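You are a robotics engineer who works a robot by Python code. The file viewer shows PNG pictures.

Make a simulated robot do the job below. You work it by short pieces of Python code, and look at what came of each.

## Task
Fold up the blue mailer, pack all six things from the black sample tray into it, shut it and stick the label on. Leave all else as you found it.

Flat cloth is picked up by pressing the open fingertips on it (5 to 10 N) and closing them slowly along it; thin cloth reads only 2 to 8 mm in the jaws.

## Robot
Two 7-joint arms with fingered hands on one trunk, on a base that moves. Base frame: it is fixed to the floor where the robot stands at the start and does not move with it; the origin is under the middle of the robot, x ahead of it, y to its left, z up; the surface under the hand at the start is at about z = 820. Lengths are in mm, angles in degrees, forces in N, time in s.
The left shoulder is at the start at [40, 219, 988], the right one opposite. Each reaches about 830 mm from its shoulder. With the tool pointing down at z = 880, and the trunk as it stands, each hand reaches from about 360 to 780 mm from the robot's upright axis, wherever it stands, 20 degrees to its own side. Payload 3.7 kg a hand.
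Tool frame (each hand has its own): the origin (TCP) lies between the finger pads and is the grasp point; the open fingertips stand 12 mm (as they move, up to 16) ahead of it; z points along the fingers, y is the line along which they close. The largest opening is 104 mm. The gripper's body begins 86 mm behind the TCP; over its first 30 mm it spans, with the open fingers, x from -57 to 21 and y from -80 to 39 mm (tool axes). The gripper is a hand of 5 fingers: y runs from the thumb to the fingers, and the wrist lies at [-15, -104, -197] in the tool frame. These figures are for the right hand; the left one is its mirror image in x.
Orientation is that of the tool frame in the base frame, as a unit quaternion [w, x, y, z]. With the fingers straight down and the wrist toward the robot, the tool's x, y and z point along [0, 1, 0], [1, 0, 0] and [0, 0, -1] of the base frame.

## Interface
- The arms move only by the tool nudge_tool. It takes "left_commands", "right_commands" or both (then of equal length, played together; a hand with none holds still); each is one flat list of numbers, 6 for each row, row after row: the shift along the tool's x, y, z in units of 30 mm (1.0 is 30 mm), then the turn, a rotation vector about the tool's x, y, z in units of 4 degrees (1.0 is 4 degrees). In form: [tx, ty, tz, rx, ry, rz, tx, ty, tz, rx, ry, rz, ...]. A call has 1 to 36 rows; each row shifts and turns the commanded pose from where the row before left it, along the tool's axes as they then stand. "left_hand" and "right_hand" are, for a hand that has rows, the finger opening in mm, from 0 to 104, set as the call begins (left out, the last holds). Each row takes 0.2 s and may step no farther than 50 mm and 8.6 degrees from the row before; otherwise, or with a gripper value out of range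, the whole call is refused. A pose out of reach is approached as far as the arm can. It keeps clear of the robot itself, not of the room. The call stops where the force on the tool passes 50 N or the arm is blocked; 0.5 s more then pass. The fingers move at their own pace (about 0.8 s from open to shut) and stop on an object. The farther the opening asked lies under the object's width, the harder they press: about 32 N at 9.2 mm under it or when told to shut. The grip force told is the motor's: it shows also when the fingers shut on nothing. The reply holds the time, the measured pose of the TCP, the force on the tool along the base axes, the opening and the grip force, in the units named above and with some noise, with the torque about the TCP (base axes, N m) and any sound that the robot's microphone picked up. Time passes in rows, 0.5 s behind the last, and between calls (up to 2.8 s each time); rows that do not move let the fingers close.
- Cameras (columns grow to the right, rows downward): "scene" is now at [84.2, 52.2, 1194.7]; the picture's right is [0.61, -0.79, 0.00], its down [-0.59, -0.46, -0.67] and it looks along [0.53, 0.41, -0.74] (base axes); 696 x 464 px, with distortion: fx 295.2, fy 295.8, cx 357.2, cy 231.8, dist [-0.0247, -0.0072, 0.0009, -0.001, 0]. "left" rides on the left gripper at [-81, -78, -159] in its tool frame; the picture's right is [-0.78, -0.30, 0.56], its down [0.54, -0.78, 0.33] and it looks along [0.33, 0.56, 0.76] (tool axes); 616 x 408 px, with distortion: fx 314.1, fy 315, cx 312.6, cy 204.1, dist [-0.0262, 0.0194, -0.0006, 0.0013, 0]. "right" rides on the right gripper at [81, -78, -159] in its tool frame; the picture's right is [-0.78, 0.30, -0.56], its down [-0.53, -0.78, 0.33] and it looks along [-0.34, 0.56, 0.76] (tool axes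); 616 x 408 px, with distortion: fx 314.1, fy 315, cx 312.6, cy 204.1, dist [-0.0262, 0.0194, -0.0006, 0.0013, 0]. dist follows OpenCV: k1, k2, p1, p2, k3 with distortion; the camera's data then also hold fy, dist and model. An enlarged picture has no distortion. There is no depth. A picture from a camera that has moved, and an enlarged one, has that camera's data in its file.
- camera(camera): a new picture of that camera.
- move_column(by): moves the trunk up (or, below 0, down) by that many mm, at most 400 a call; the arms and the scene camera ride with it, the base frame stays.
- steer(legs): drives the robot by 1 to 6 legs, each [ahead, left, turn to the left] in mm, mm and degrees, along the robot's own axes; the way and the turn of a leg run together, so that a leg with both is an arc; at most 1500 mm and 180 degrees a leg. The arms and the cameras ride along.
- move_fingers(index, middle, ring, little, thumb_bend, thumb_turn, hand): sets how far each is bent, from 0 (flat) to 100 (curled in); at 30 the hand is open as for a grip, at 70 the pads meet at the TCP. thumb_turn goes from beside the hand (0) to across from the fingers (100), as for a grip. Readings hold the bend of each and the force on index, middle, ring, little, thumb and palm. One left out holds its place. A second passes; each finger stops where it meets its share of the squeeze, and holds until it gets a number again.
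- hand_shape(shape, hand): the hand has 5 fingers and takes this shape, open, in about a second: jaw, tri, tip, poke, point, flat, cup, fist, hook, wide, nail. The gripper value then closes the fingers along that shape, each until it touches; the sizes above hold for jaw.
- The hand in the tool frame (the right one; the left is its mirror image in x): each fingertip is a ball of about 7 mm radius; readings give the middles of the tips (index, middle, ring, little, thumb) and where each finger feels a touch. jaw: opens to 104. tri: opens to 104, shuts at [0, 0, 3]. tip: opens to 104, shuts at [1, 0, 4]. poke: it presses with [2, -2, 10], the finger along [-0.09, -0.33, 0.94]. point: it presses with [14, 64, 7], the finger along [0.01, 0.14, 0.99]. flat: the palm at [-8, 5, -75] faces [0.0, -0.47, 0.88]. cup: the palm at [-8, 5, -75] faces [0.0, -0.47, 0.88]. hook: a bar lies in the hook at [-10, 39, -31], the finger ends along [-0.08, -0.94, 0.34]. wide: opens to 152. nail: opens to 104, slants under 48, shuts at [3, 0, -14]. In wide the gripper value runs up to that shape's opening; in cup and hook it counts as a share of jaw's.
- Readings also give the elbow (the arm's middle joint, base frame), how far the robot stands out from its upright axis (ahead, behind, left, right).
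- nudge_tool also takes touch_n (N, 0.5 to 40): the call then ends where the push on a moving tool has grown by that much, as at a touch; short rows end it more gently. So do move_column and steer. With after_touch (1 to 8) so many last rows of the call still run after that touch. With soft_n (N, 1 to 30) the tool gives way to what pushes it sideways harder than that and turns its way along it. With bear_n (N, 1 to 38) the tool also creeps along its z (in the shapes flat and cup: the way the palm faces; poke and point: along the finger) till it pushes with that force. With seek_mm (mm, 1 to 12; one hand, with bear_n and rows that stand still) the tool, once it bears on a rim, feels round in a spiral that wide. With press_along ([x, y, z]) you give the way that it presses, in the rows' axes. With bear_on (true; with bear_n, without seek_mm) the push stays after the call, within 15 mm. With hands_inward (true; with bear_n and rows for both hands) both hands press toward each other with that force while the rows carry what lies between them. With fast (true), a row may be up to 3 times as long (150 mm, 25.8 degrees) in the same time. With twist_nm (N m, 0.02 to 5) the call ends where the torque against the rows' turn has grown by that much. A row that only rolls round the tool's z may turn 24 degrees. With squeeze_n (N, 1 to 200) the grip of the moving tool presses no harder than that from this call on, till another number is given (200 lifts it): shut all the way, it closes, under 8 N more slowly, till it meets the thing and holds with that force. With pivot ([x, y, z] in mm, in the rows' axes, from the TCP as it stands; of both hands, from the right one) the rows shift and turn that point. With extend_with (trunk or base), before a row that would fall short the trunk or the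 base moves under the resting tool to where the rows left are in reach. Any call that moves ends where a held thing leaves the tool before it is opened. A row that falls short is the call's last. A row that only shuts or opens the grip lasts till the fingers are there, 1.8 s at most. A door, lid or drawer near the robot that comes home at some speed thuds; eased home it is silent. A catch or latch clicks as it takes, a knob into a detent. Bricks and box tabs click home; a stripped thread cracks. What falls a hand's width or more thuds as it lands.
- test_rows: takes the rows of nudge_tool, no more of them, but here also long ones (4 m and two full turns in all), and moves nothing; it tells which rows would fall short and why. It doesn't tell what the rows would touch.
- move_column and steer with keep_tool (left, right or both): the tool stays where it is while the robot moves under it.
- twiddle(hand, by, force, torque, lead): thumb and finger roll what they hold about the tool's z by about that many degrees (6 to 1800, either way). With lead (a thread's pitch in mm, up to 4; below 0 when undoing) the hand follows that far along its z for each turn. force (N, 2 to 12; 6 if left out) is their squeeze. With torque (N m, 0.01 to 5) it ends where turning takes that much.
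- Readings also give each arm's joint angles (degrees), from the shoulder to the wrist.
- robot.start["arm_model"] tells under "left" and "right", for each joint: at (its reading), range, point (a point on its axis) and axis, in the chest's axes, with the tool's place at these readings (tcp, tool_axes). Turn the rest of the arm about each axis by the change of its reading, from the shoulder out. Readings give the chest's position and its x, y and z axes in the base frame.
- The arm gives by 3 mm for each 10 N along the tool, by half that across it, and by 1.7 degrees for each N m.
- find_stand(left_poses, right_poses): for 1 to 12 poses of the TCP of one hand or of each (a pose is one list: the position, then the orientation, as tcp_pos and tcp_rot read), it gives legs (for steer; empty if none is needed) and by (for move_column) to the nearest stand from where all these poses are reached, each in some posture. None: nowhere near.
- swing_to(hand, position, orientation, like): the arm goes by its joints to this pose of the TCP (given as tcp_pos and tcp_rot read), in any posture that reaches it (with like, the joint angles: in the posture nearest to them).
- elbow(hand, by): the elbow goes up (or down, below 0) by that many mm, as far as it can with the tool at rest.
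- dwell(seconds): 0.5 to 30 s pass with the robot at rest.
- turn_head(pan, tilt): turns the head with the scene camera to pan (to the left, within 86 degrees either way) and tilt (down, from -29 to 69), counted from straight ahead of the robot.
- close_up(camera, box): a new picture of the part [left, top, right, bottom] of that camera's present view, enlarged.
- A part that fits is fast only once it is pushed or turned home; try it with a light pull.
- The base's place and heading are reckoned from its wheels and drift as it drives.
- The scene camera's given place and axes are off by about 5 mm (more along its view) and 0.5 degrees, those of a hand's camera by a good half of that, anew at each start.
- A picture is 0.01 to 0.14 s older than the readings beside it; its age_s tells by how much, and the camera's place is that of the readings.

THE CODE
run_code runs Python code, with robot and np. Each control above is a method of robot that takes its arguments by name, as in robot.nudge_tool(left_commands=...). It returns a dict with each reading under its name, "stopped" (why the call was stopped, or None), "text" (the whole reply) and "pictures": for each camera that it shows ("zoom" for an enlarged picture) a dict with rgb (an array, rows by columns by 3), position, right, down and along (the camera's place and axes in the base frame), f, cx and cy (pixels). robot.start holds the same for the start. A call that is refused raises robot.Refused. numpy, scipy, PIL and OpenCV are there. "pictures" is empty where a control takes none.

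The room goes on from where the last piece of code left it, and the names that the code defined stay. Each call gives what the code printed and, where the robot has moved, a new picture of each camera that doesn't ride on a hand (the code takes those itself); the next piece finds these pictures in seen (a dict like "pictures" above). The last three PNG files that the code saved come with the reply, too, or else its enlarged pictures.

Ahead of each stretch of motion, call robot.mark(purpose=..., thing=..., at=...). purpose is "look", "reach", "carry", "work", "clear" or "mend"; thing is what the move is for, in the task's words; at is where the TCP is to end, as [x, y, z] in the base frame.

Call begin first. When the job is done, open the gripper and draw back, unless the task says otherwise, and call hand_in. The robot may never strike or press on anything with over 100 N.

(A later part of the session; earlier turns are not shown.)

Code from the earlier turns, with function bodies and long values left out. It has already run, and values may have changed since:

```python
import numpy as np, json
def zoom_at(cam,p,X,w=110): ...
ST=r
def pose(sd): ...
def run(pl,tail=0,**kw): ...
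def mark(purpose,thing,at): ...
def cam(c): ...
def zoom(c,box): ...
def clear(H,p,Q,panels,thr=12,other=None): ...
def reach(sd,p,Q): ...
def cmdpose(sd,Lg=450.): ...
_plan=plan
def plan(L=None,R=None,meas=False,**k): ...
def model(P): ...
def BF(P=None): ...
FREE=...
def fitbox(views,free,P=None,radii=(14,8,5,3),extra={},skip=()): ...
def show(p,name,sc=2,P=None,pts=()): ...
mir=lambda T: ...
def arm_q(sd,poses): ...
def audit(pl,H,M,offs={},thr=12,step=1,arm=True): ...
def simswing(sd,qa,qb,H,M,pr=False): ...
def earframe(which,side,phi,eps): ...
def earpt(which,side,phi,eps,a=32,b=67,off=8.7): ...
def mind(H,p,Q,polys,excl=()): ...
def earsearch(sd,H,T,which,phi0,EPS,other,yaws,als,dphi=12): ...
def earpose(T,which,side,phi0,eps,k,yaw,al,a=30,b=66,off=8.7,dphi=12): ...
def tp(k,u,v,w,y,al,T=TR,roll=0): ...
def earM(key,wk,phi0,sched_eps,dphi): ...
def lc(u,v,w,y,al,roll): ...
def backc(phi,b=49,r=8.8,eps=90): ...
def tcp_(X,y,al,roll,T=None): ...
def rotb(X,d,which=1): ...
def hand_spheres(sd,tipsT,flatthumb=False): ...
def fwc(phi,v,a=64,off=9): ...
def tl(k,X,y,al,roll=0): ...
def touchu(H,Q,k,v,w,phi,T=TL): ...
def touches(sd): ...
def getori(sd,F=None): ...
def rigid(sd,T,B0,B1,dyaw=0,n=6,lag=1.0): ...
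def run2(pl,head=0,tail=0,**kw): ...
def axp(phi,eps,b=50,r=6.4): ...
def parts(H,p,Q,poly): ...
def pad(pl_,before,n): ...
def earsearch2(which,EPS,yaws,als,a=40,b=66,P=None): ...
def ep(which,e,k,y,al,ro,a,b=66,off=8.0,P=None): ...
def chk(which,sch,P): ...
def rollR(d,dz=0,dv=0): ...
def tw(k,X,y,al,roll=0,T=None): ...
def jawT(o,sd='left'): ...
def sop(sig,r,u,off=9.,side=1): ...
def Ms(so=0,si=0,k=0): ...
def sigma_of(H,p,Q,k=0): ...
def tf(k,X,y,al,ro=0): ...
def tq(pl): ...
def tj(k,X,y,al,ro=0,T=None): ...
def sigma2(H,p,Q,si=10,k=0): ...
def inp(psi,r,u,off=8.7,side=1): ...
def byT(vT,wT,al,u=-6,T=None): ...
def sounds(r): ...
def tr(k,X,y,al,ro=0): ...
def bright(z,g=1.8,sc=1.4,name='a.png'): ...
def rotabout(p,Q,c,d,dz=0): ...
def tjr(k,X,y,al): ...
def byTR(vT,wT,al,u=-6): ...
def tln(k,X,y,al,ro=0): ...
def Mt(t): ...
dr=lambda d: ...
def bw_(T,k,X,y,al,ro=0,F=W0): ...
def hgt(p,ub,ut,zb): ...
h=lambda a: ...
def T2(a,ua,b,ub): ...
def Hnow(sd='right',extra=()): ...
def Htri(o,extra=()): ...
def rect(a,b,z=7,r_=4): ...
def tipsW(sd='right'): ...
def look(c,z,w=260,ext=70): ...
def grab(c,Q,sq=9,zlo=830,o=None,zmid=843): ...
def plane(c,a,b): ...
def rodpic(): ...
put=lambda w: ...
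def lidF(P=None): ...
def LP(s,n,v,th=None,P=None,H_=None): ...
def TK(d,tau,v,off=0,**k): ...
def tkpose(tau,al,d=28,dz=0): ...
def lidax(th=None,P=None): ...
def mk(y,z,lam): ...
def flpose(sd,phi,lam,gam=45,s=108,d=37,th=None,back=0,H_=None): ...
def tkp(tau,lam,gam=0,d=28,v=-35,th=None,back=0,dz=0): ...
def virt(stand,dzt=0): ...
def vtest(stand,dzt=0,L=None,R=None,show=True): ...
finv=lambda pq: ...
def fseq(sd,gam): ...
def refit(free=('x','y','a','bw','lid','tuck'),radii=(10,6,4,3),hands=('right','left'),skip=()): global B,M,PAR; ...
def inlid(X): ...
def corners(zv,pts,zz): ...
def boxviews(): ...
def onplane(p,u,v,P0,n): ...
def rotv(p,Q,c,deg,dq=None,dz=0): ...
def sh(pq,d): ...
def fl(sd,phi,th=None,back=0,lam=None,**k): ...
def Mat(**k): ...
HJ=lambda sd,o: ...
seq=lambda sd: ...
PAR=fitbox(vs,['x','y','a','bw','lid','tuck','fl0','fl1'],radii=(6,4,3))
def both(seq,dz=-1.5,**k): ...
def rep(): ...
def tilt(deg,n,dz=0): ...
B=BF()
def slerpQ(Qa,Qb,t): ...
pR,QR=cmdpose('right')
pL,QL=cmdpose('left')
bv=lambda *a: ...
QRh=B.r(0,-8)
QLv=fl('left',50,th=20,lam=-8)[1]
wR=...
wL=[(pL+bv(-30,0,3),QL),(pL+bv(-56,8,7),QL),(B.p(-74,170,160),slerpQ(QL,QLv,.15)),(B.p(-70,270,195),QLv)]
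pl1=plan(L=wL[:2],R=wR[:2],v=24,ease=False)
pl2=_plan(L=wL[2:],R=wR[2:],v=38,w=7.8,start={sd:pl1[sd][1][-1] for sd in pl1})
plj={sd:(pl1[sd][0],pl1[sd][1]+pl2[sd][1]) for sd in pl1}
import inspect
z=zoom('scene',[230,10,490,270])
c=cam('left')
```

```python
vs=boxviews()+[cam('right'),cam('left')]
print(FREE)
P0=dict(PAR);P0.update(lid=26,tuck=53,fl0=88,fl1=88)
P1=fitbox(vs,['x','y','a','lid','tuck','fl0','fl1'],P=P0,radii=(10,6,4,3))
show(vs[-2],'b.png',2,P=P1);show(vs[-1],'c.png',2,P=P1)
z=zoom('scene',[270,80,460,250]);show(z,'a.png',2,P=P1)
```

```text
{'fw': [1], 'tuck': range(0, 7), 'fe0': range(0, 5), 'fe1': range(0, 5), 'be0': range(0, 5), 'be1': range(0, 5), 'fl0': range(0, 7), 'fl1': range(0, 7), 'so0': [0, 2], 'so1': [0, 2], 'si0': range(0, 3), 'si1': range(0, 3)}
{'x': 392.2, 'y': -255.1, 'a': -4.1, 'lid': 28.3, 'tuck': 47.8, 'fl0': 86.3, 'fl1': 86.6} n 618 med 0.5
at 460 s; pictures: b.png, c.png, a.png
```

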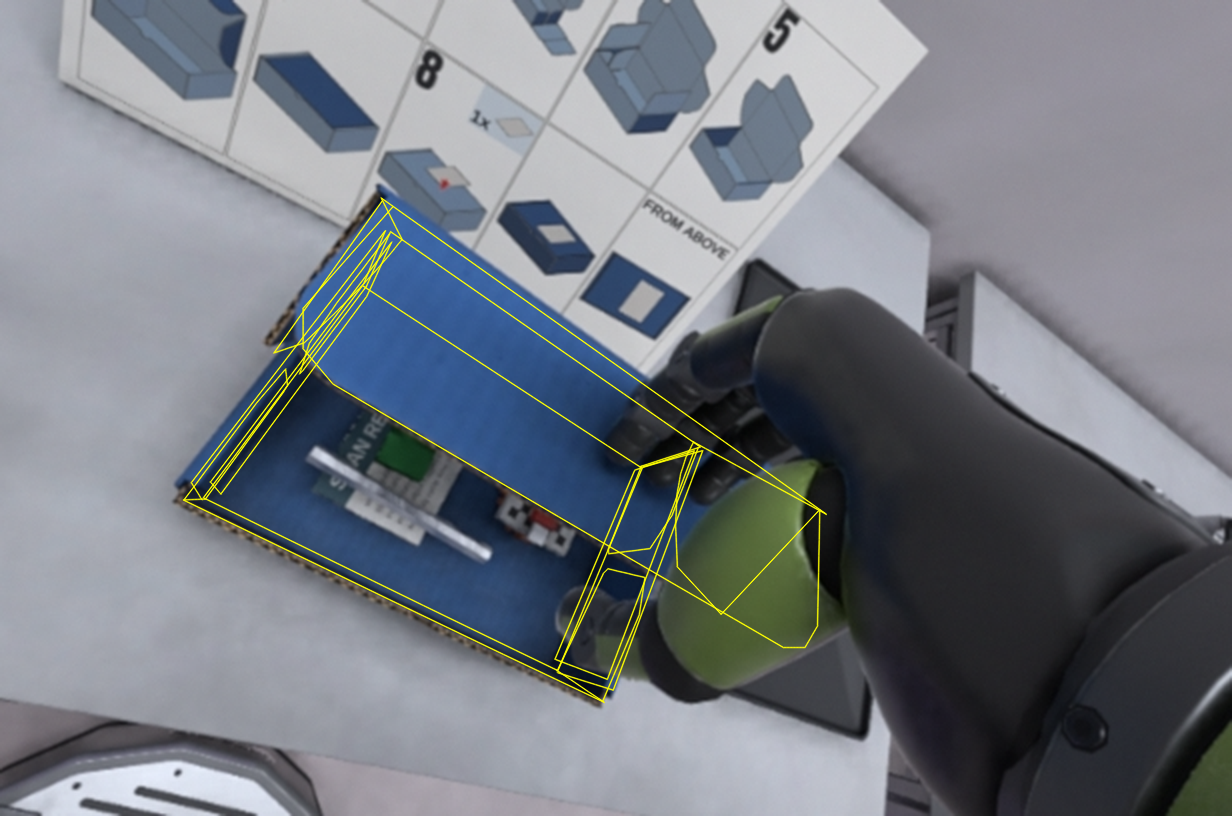

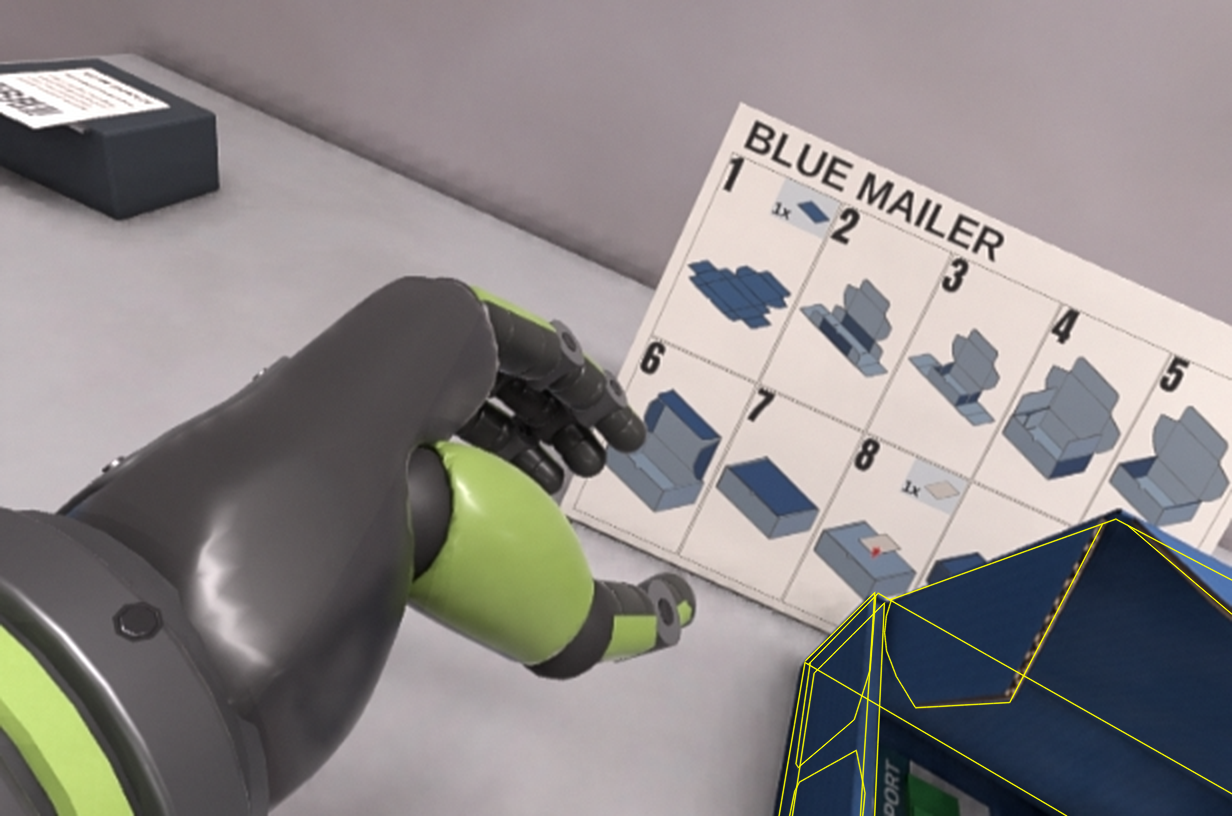

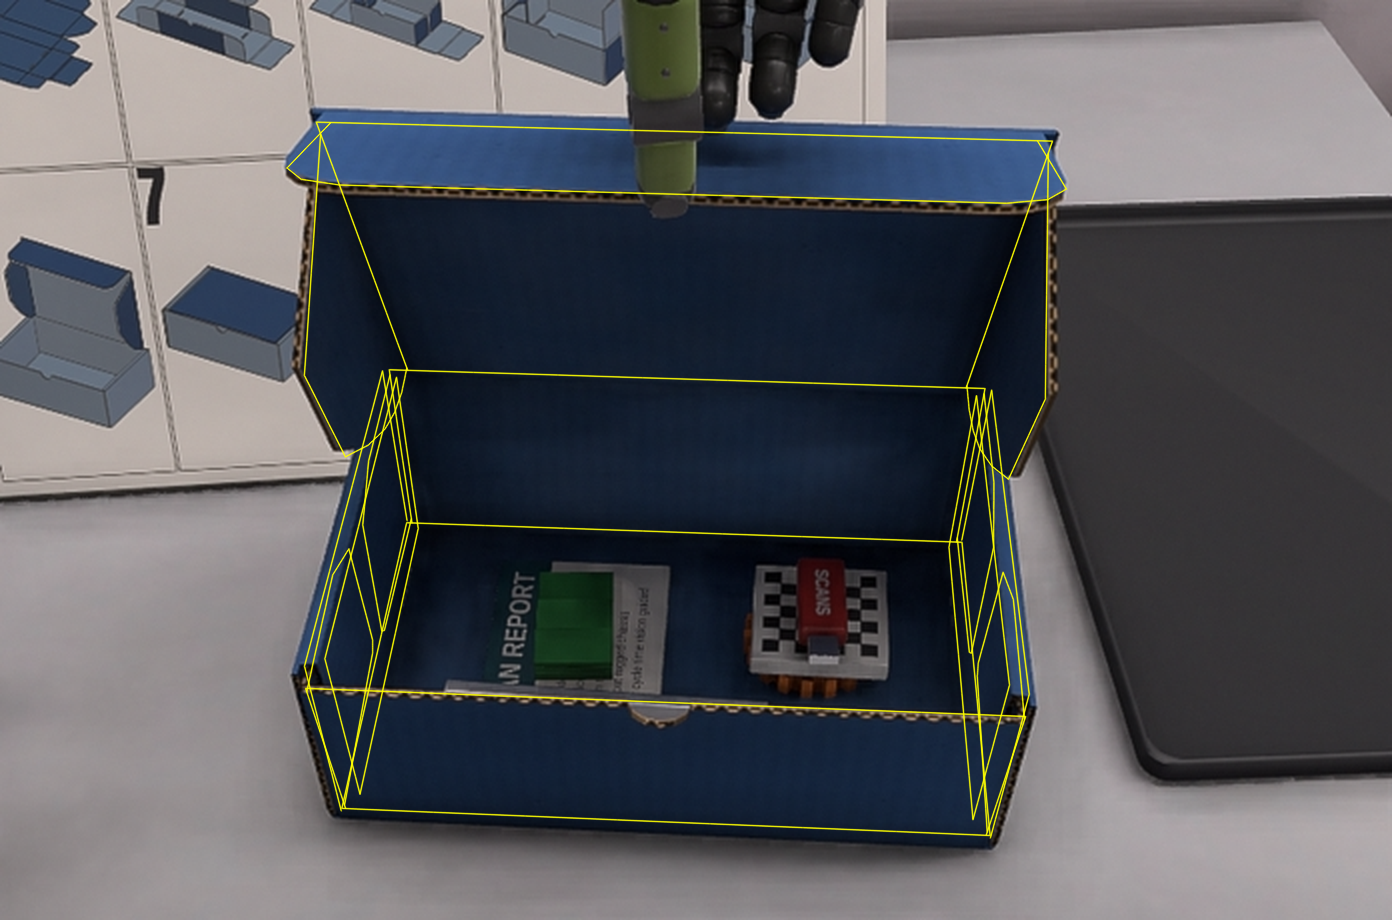

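```python
PAR=P1;B=BF();M=model(PAR)
sc=cam('scene')
z1=zoom_at('scene',sc,B.p(50,121,95),50);z2=zoom_at('scene',sc,B.p(50,-121,95),50)
bright(z1,2.2,1.4,'a.png');bright(z2,2.2,1.4,'b.png')
cl=cam('left');z3=zoom('left',[380,240,616,408]);bright(z3,2.2,1.8,'c.png')
```

```text
at 460 s; pictures: a.png, b.png, c.png
```

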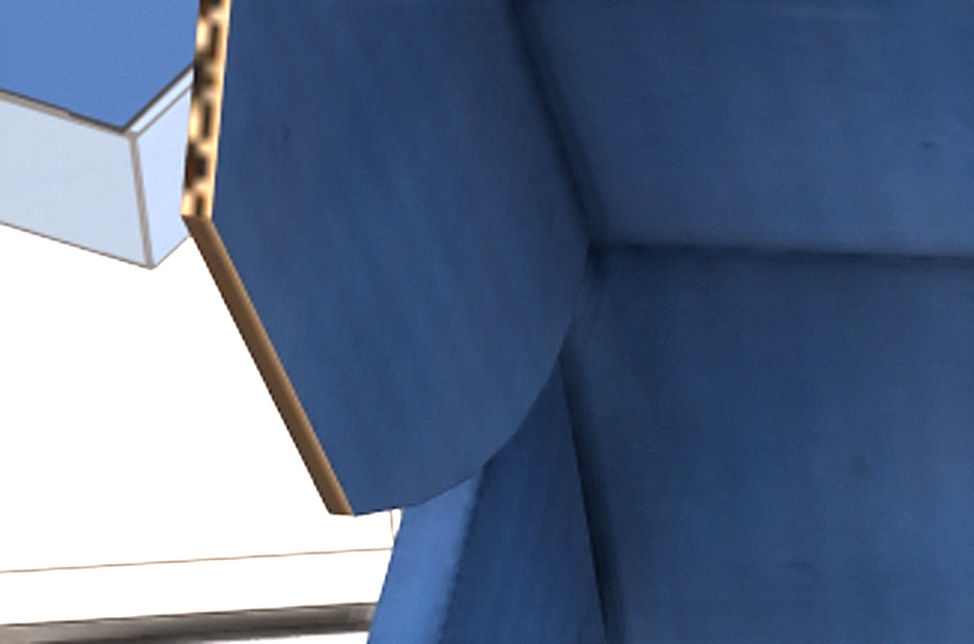

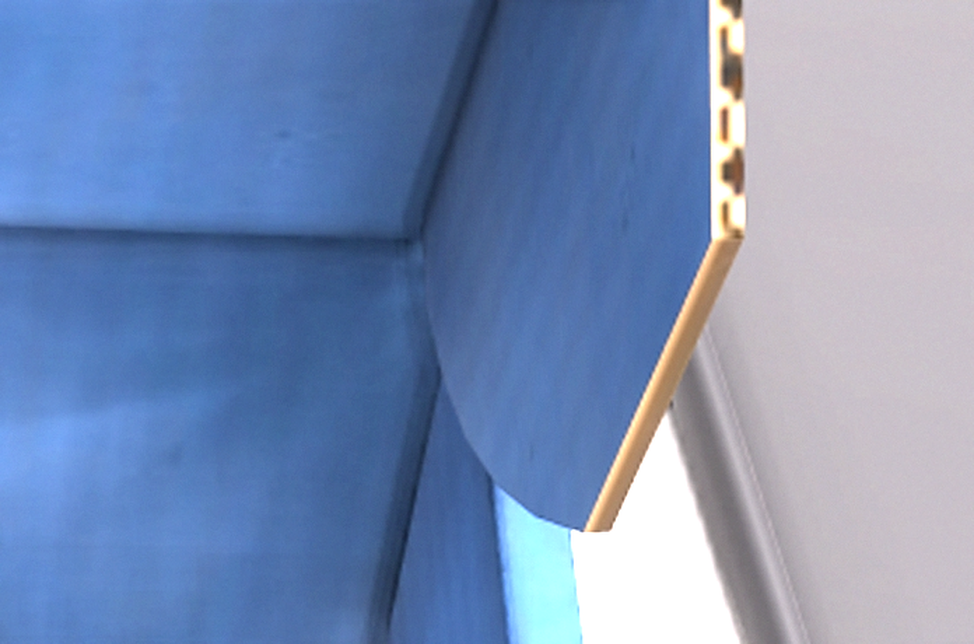

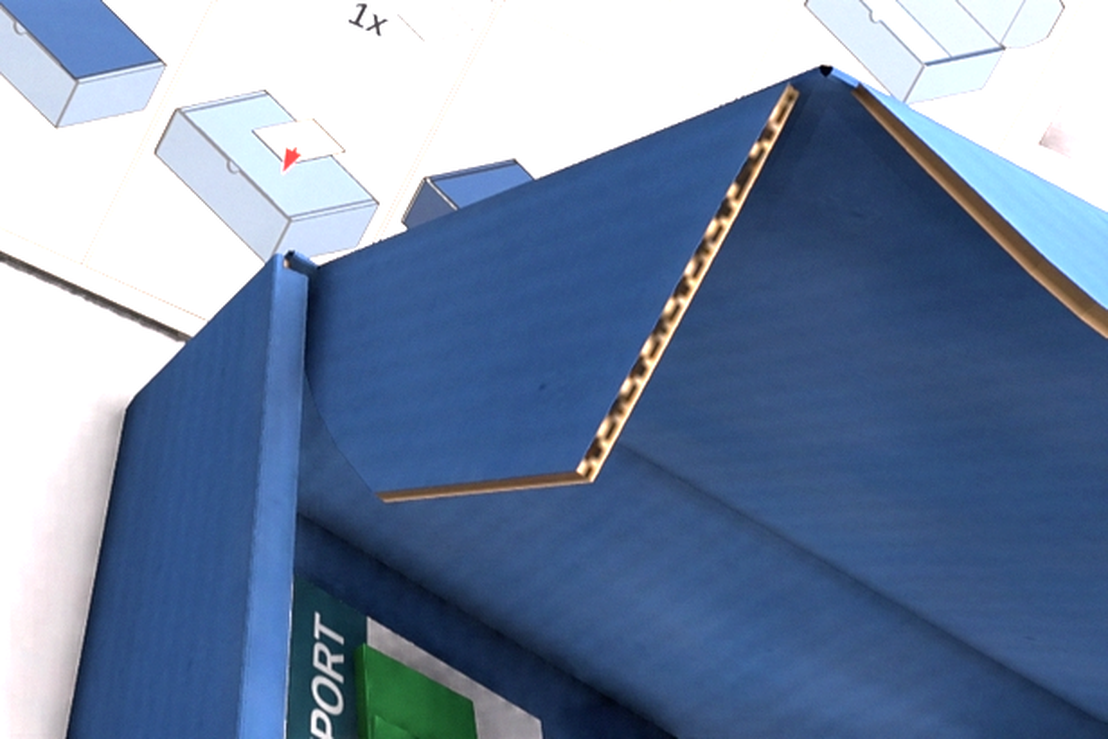

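```python
print(lidF(),np.round(B.inv(pose('right')[0]),1),ST['right_fingertips'])
def GP(th,s,n,phi,o,v=0):
    Q=B.r(0,phi+th-90);h_=o/2+7.5
    return (LP(s,n,v,th)-Q@np.array([0,h_,3.6]),Q)
def thumb_in(th,pz,o):
    p,Q=pz;X=p+Q@np.array([0,-o/2-8,2.7]);S,N,V=lidax(th);q=X-LP(163,0,0,th);a,b=q@S,q@N
    r_=np.hypot(a,b);d=np.sqrt(max(r_**2-8.5**2,0));tau=np.degrees(np.arctan2(b,a)+np.arcsin(8.5/r_))
    return round(d,1),round(tau,1)
def solveG(th,d,tau,o,v=0):
    t=np.radians(tau);a=163+d*np.cos(t)+8.5*np.sin(t);b=d*np.sin(t)-8.5*np.cos(t);D=o+15.5
    phi=np.degrees(np.arcsin((b+8.5)/D));s=a-D*np.cos(np.radians(phi))
    return GP(th,s,-8.5,phi,o,v),s,phi
o1=96
wp=[GP(26,160,-26,45,o1),GP(27,148,-10,38,o1),GP(37,130,-8.5,30,o1)]
ths=[26,27,37]
for th,d,tau in[(45,60,48),(47,60,62),(48,61,76),(49,62,88)]:
    g,s,phi=solveG(th,d,tau,o1);wp.append(g);ths.append(th);print(th,d,tau,round(s,1),round(phi,1))
for th,g in zip(ths,wp): print(th,np.round(B.inv(g[0])),thumb_in(th,g,o1),round(reach('right',*g)))
plk=plan(R=wp,v=11,w=3)
print(len(plk['right'][1]),tq(plk))
for i,(p,Q) in enumerate(plk['right'][1]):
    Fb=B.inv(p+Q@np.array([0,o1/2+7.5,3.6]));H_,_=lidF();q=np.array([H_[0]-Fb[0],Fb[2]-H_[1]]);r_=np.linalg.norm(q)
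    th=max(26,np.degrees(np.arctan2(q[0],q[1])+np.arcsin(8.5/r_))) if r_<163 else 26
    d,tau=thumb_in(th,(p,Q),o1)
    print(i,round(th,1),round(r_),d,tau,clear(HJ('right',o1),p,Q,Mat(th=th,tuck=max(48,tau) if d<78 else 48),6))
print(np.round(arm_q('right',plk['right'][1])[-1][0]))
```

```text
(array([87.18646226, 82.64526409]), 26.225724772025217) [-56.4   0.7 267.9] [[6.0, 28.0, 4.0], [-10.5, 27.6, 4.2], [-26.8, 29.1, -0.1], [-42.6, 30.1, -12.1], [-0.1, -28.8, 3.3]]
45 60 48 108.5 25.2
47 60 62 103.1 31.0
48 61 76 95.9 36.1
49 62 88 87.0 39.0
26 [-11.   0. 259.] (np.float64(92.2), np.float64(39.6)) 554
27 [-20.   0. 246.] (np.float64(93.1), np.float64(43.5)) 562
37 [-34.   0. 217.] (np.float64(78.6), np.float64(42.1)) 535
45 [-35.  -0. 188.] (np.float64(59.8), np.float64(47.2)) 516
47 [-36.  -0. 174.] (np.float64(59.7), np.float64(61.3)) 484
48 [-33.  -0. 162.] (np.float64(60.5), np.float64(75.3)) 464
49 [-28.   0. 152.] (np.float64(61.4), np.float64(87.4)) 454
20 every row is in reach
0 26 191 126.6 47.2 
1 26 186 118.4 45.5 
2 26 179 108.6 43.2 
3 26 172 99.1 40.9 
4 26 165 93.2 39.6 
5 26 159 92.2 40.4 
6 26 152 94.1 43.8 lid:index 4
7 28.2 145 91.8 44.4 lid:index -0
8 31.8 140 87.4 43.1 lid:middle -0
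9 35.4 134 82.1 42.0 lid:middle -0
10 38.2 126 75.3 43.1 lid:middle -0
11 41.1 118 68.2 45.0 lid:middle -0; tuck:thumb 3
12 44.3 110 61.2 46.7 lid:middle -0; tuck:thumb 1
13 45.8 107 58.8 51.4 lid:middle -0; tuck:thumb -0
14 46.4 105 59.2 56.5 lid:middle -0; tuck:thumb -0
15 47.1 103 59.7 61.8 lid:middle -0; tuck:thumb -0
16 47.5 100 60.0 68.3 lid:middle -0; tuck:thumb -0
17 48.0 96 60.5 75.7 lid:middle -0; tuck:thumb -0
18 48.6 91 61.0 83.1 lid:index -0; tuck:thumb -0
19 49.0 87 61.4 87.4 lid:index -0; tuck:thumb -0
[ 94.  16. -83.  92.  59. -91.  77.]
at 460 s; pictures: scene
```

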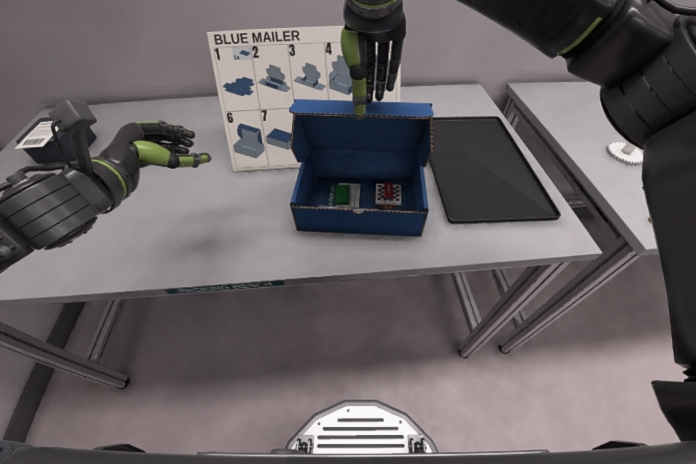

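```python
wp[1]=GP(27,148,-10,36.5,o1);wp[2]=GP(37,130,-8.5,28,o1);wp[3]=solveG(45,60,46,o1)[0]
plk=plan(R=wp,v=11,w=3);print(tq(plk))
mark('work','the lid and its tuck flap of the blue mailer',wp[-1][0])
r=run(plk,tail=2,right_hand=o1,touch_n=14)
print(ST['right_fingertips'],ST['right_touch'],ST.get('right_mean force'))
vs=boxviews()+[cam('right'),cam('left')]
P0=dict(PAR);P0.update(lid=51,tuck=87,fl0=88,fl1=88)
P1=fitbox(vs,['x','y','a','lid','tuck'],P=P0,radii=(8,5,4,3))
show(vs[-2],'b.png',2,P=P1);show(vs[-1],'c.png',2,P=P1)
z=zoom('scene',[270,100,460,250]);show(z,'a.png',1.6,P=P1)
```

```text
every row is in reach
t 467.3 stopped: None
  l [337.8, 23.3, 1015.1] F [0.0, -0.7, 0.0] open 42.1 ff [0.1, 0.0, 0.1, 0.1, 0.0, 0.0] q [30, 81, -31, 132, 24, -47, 128]
  r [362.8, -251.9, 971.6] F [-2.5, -0.4, 2.1] open 98.3 ff [0.0, 0.0, 0.1, 0.0, 2.8, 0.1] q [96, 16, -86, 91, 62, -88, 78]
  # right joints allow a turn about the tool's z of: [90.0, -130.0]
[[5.9, 53.8, 3.9], [-10.8, 54.8, 4.0], [-27.9, 55.2, -1.1], [-43.7, 53.9, -18.4], [-0.4, -58.2, 1.9]] [None, None, None, None, [-0.5, -52.4, 6.2]] [-1.72, -0.04, 2.73]
{'x': 391.1, 'y': -254.4, 'a': -4.3, 'lid': 52.4, 'tuck': 79.8} n 357 med 0.77
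at 467 s; pictures: scene, b.png, c.png, a.png
```

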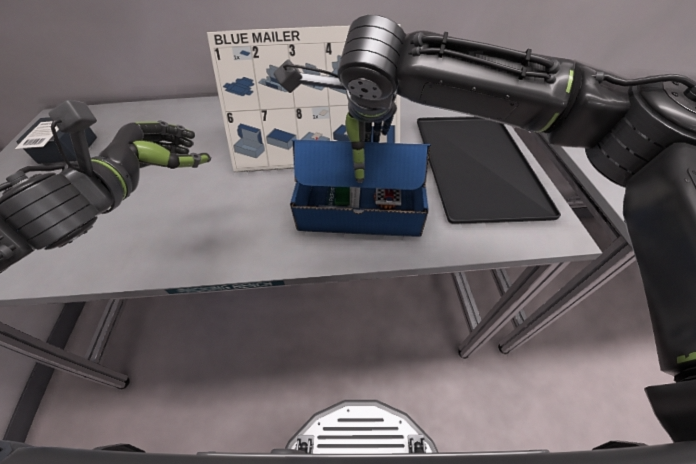

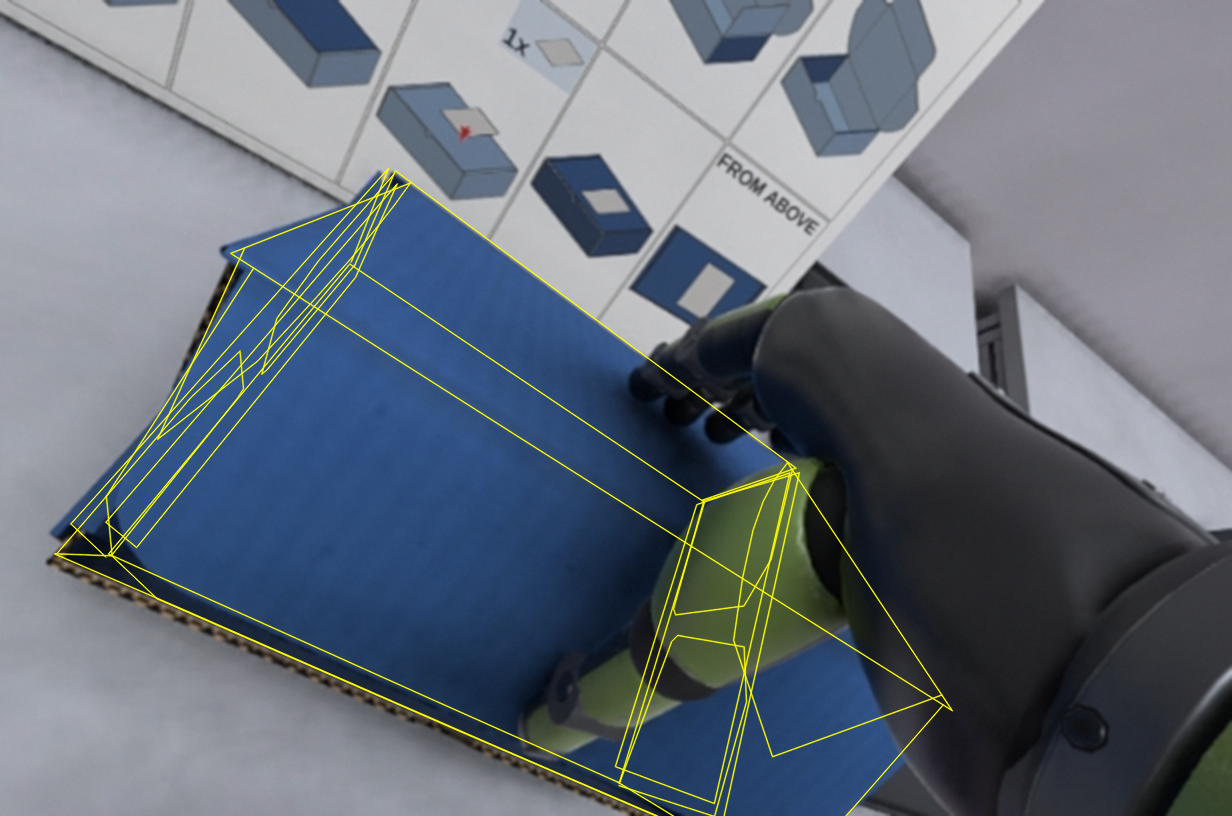

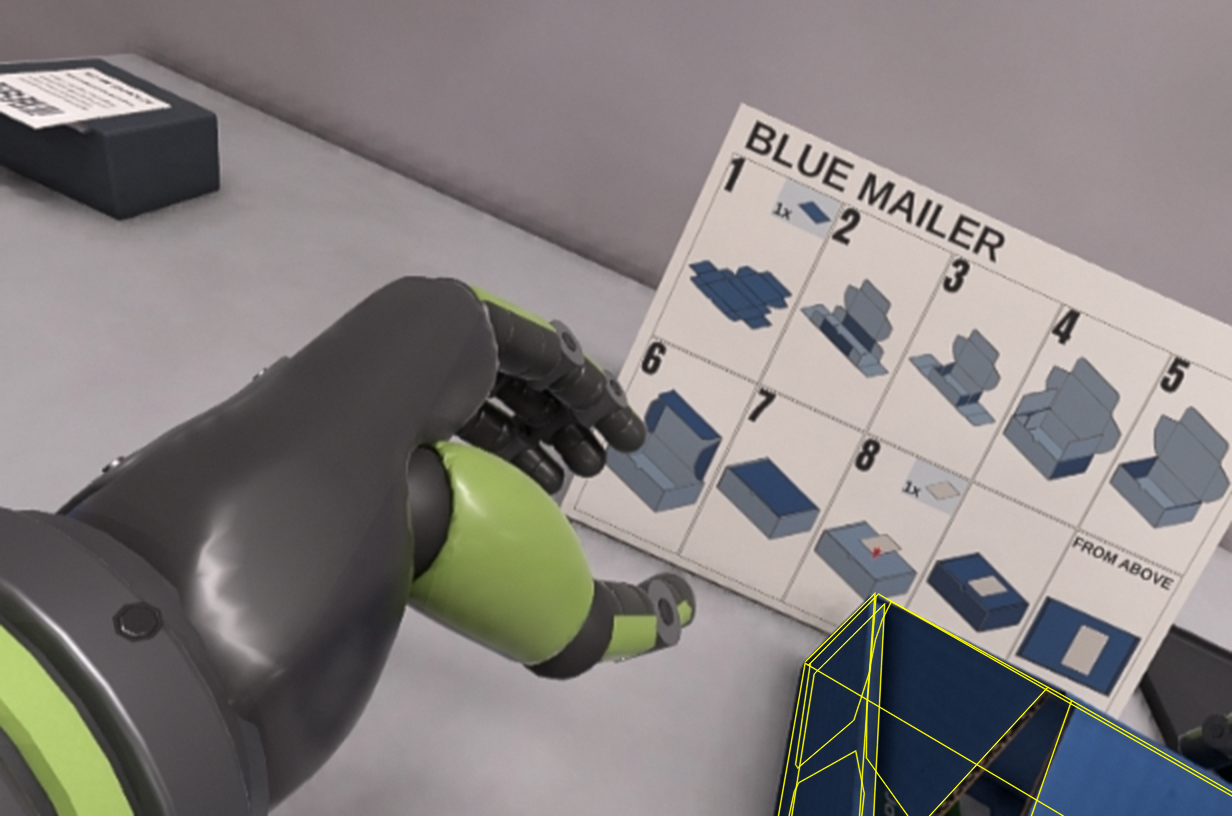

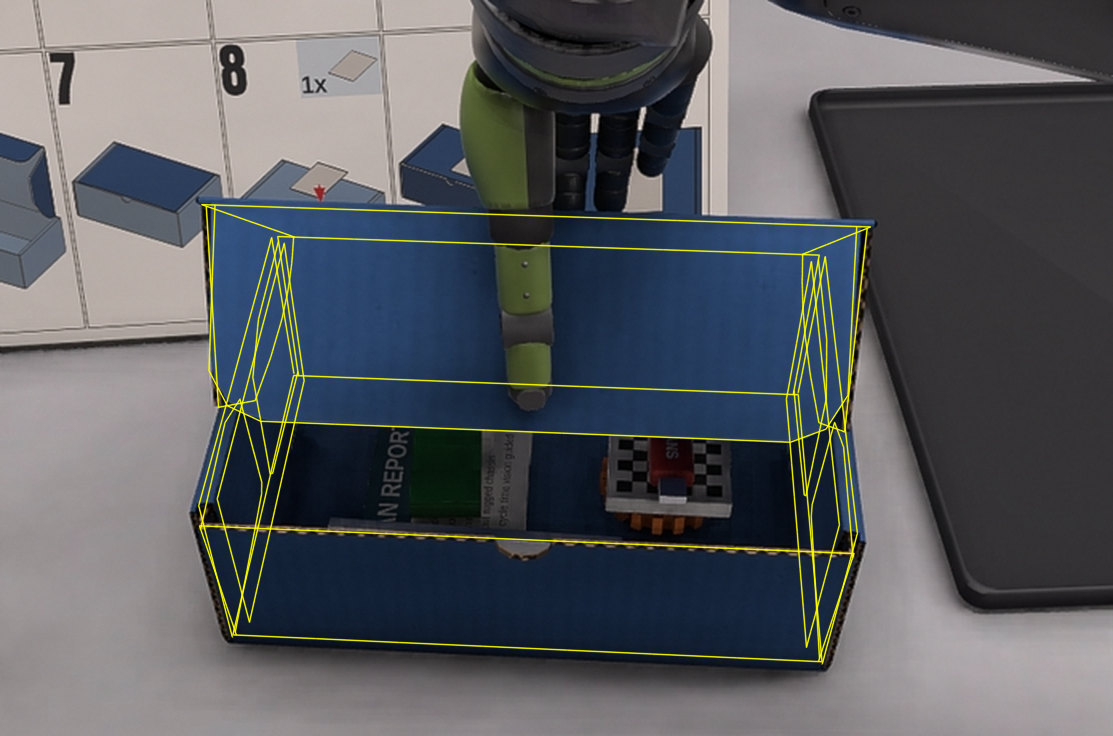

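```python
P1=fitbox(vs,['x','y','a','lid','tuck','fw'],P=P1,radii=(4,3,2))
PAR=P1;B=BF();M=model(PAR);print(lidF())
T=tipsW('right')
for t in T: print(np.round(B.inv(t),1),inlid(t))
a,b,_=inlid(T[4]);a-=163;t=np.radians(PAR['tuck']);print('d',a*np.cos(t)+b*np.sin(t),'off',a*np.sin(t)-b*np.cos(t))
print('fw',np.round([B.inv(x) for x in M['fw']],1));print('tuck',np.round([B.inv(x) for x in M['tuck']],1))
print('fl',np.round([inlid(x) for x in M['fl0']],1))
print(np.round(B.inv(cmdpose('right')[0]),1),np.round(B.inv(pose('right')[0]),1),getori('right'))
z=zoom('right',[0,100,330,408]);bright(z,1.8,1.6,'b.png')
```

```text
{'x': 389.2, 'y': -254.0, 'a': -4.4, 'lid': 51.8, 'tuck': 81.4, 'fw': 85.9} n 349 med 0.32
(array([87.18646226, 82.64526409]), 49.74137436020385)
[ 27.1   6.5 145.5] [86.5 -9.1  6.5]
[ 28.3 -10.1 145.3] [ 85.5  -9.7 -10.1]
[ 29.1 -27.3 150.3] [ 88.1 -14.1 -27.3]
[ 28.6 -43.1 167.6] [ 99.6 -27.  -43.1]
[-84.7  -1.  152.1] [176.   58.1  -1. ]
d 59.391614222949016 off 4.152849623138449
fw [[ -84.2 -125.5    1.2]
 [ -89.9 -125.5   81. ]
 [ -89.9  125.5   81. ]
 [ -84.2  125.5    1.2]]
tuck [[ -37.2 -112.   188. ]
 [ -80.9 -112.   149.8]
 [ -89.9 -105.   141.9]
 [ -93.7  -93.   138.7]
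 [ -93.7   93.   138.7]
 [ -89.9  105.   141.9]
 [ -80.9  112.   149.8]
 [ -37.2  112.   188. ]]
fl [[  2.   -0.  116.7]
 [  4.   12.  117.1]
 [ 10.   24.  117.5]
 [ 21.   37.  118. ]
 [ 42.   54.  118.6]
 [ 70.   72.  119.2]
 [132.   72.  119.2]
 [157.    0.  116.7]]
[-25.2  -0.8 151.5] [-26.5   0.  151.6] [ 0.6 -2.4  0.2]
at 467 s; pictures: scene, b.png
```

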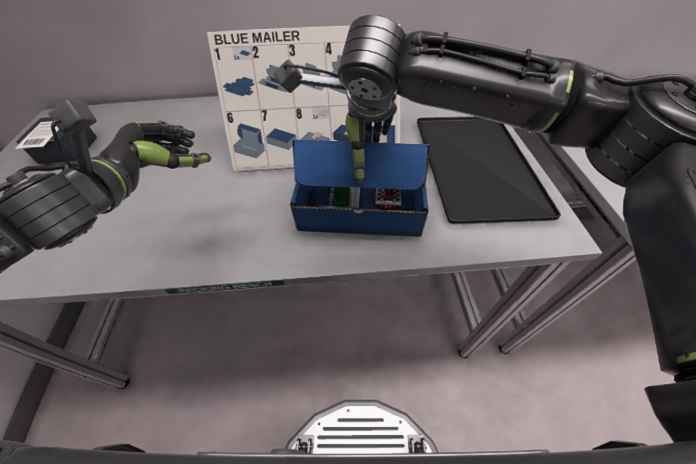

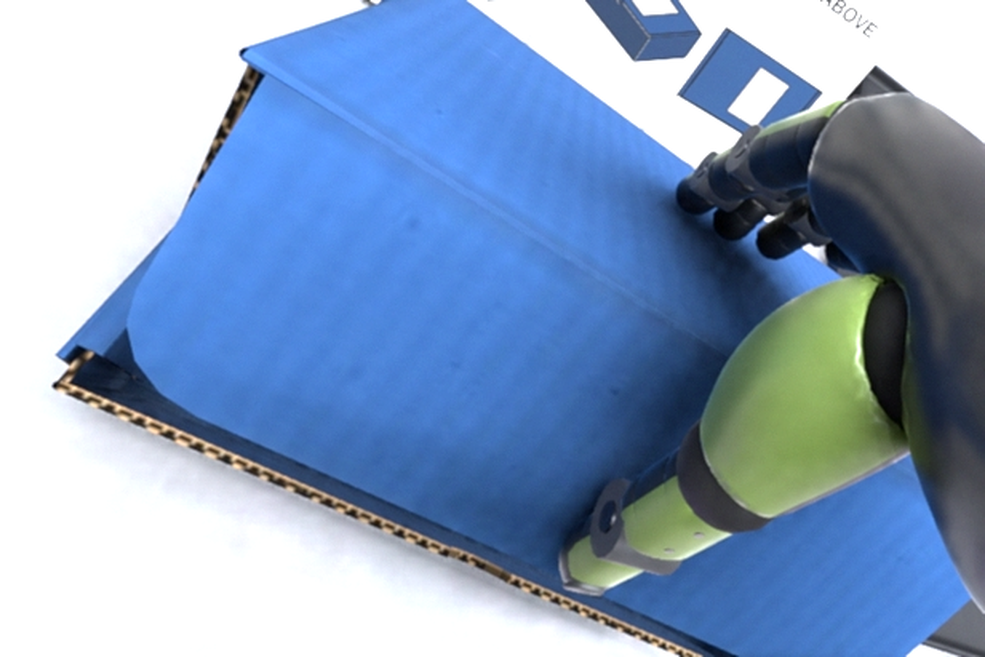

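```python
from scipy.optimize import brentq
def G2(th,s,d,D,o,nf=-8.3,fy=7.2,v=0):
    f=lambda tau:np.hypot(163+d*np.cos(tau)+8.5*np.sin(tau)-s,d*np.sin(tau)-8.5*np.cos(tau)-nf)-D
    tau=brentq(f,np.radians(40),np.radians(140));phi=np.degrees(np.arcsin((d*np.sin(tau)-8.5*np.cos(tau)-nf)/D))-1.0
    Q=B.r(0,phi+th-90);return (LP(s,nf,v,th)-Q@np.array([0,o/2+fy,3.9]),Q),np.degrees(tau),phi
steps=[(53,87.3,58,107.2,90),(56,88.2,56.5,101.4,83.5),(59,89,55,95.6,77)]
for st_ in steps:
    g,tau,phi=G2(*st_);print(np.round(B.inv(g[0]),1),round(tau,1),round(phi+st_[0]-90,1))
mark('work','the lid and its tuck flap of the blue mailer',g[0])
for k,st_ in enumerate(steps):
    g,tau,phi=G2(*st_)
    r=run(plan(R=[g],v=6,w=2.5,nmin=2,ease=False),tail=2 if k==2 else 0,right_hand=st_[-1])
    if r['stopped'] or np.linalg.norm(r['right_wrist_force'])>12: break
print(ST['right_fingertips'],ST['right_touch'],ST.get('right_mean force'))
vs=boxviews()+[cam('right'),cam('left')]
P0=dict(PAR);P0.update(lid=61,tuck=97)
P1=fitbox(vs,['x','y','a','lid','tuck'],P=P0,radii=(8,5,4,3))
show(vs[-2],'b.png',2,P=P1)
z=zoom('scene',[270,120,460,250]);show(z,'a.png',1.6,P=P1)
z=zoom('right',[0,100,330,408]);bright(z,1.8,1.6,'c.png')
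```

```text
[-29.8  -0.  145.5] 90.0 0.2
[-30.4   0.  138.3] 95.8 5.1
[-30.5  -0.  131.6] 101.7 9.9
t 468.2 stopped: None
  l [338.1, 23.3, 1015.0] F [-0.3, -0.1, 0.4] open 42.1 ff [0.0, 0.0, 0.0, 0.1, 0.0, 0.0] q [30, 81, -31, 132, 24, -47, 128]
  r [359.4, -250.3, 968.4] F [0.8, -1.3, 2.5] open 91.8 ff [2.4, 0.8, 0.5, 0.0, 2.9, 0.1] q [96, 16, -87, 94, 60, -88, 81]
  # right joints allow a turn about the tool's z of: [100.0, -140.0]
t 469.3 stopped: None
  l [337.7, 23.4, 1015.0] F [0.0, 0.0, -0.1] open 42.1 ff [0.1, 0.0, 0.0, 0.0, 0.1, 0.0] q [30, 81, -31, 132, 24, -47, 128]
  r [359.6, -250.4, 959.7] F [-0.8, -2.0, 3.8] open 91.0 ff [2.0, 1.0, 0.0, 0.0, 3.1, 0.0] q [96, 17, -89, 99, 54, -88, 86]
  # right joints allow a turn about the tool's z of: [110.0, -160.0]
t 470.6 stopped: None
  l [337.7, 23.4, 1015.0] F [0.4, 0.1, -0.1] open 42.1 ff [0.0, 0.0, 0.0, 0.0, 0.0, 0.1] q [30, 81, -31, 132, 24, -47, 128]
  r [356.9, -249.6, 952.7] F [-1.8, -1.9, 3.6] open 89.4 ff [1.4, 0.0, 0.1, 0.1, 3.3, 0.1] q [95, 18, -91, 102, 48, -88, 89]
  # right joints allow a turn about the tool's z of: [130.0, -180.0]
[[5.9, 47.2, 5.5], [-10.8, 49.0, 4.3], [-27.5, 44.9, 0.0], [-41.7, 46.3, -13.9], [-1.2, -51.9, 3.8]] [[6.2, 44.0, 9.8], None, None, None, [-1.5, -47.2, 6.2]] [-2.02, -1.02, 3.19]
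{'x': 388.1, 'y': -253.6, 'a': -4.3, 'lid': 59.3, 'tuck': 96.7} n 384 med 0.8
at 471 s; pictures: scene, b.png, a.png, c.png
```

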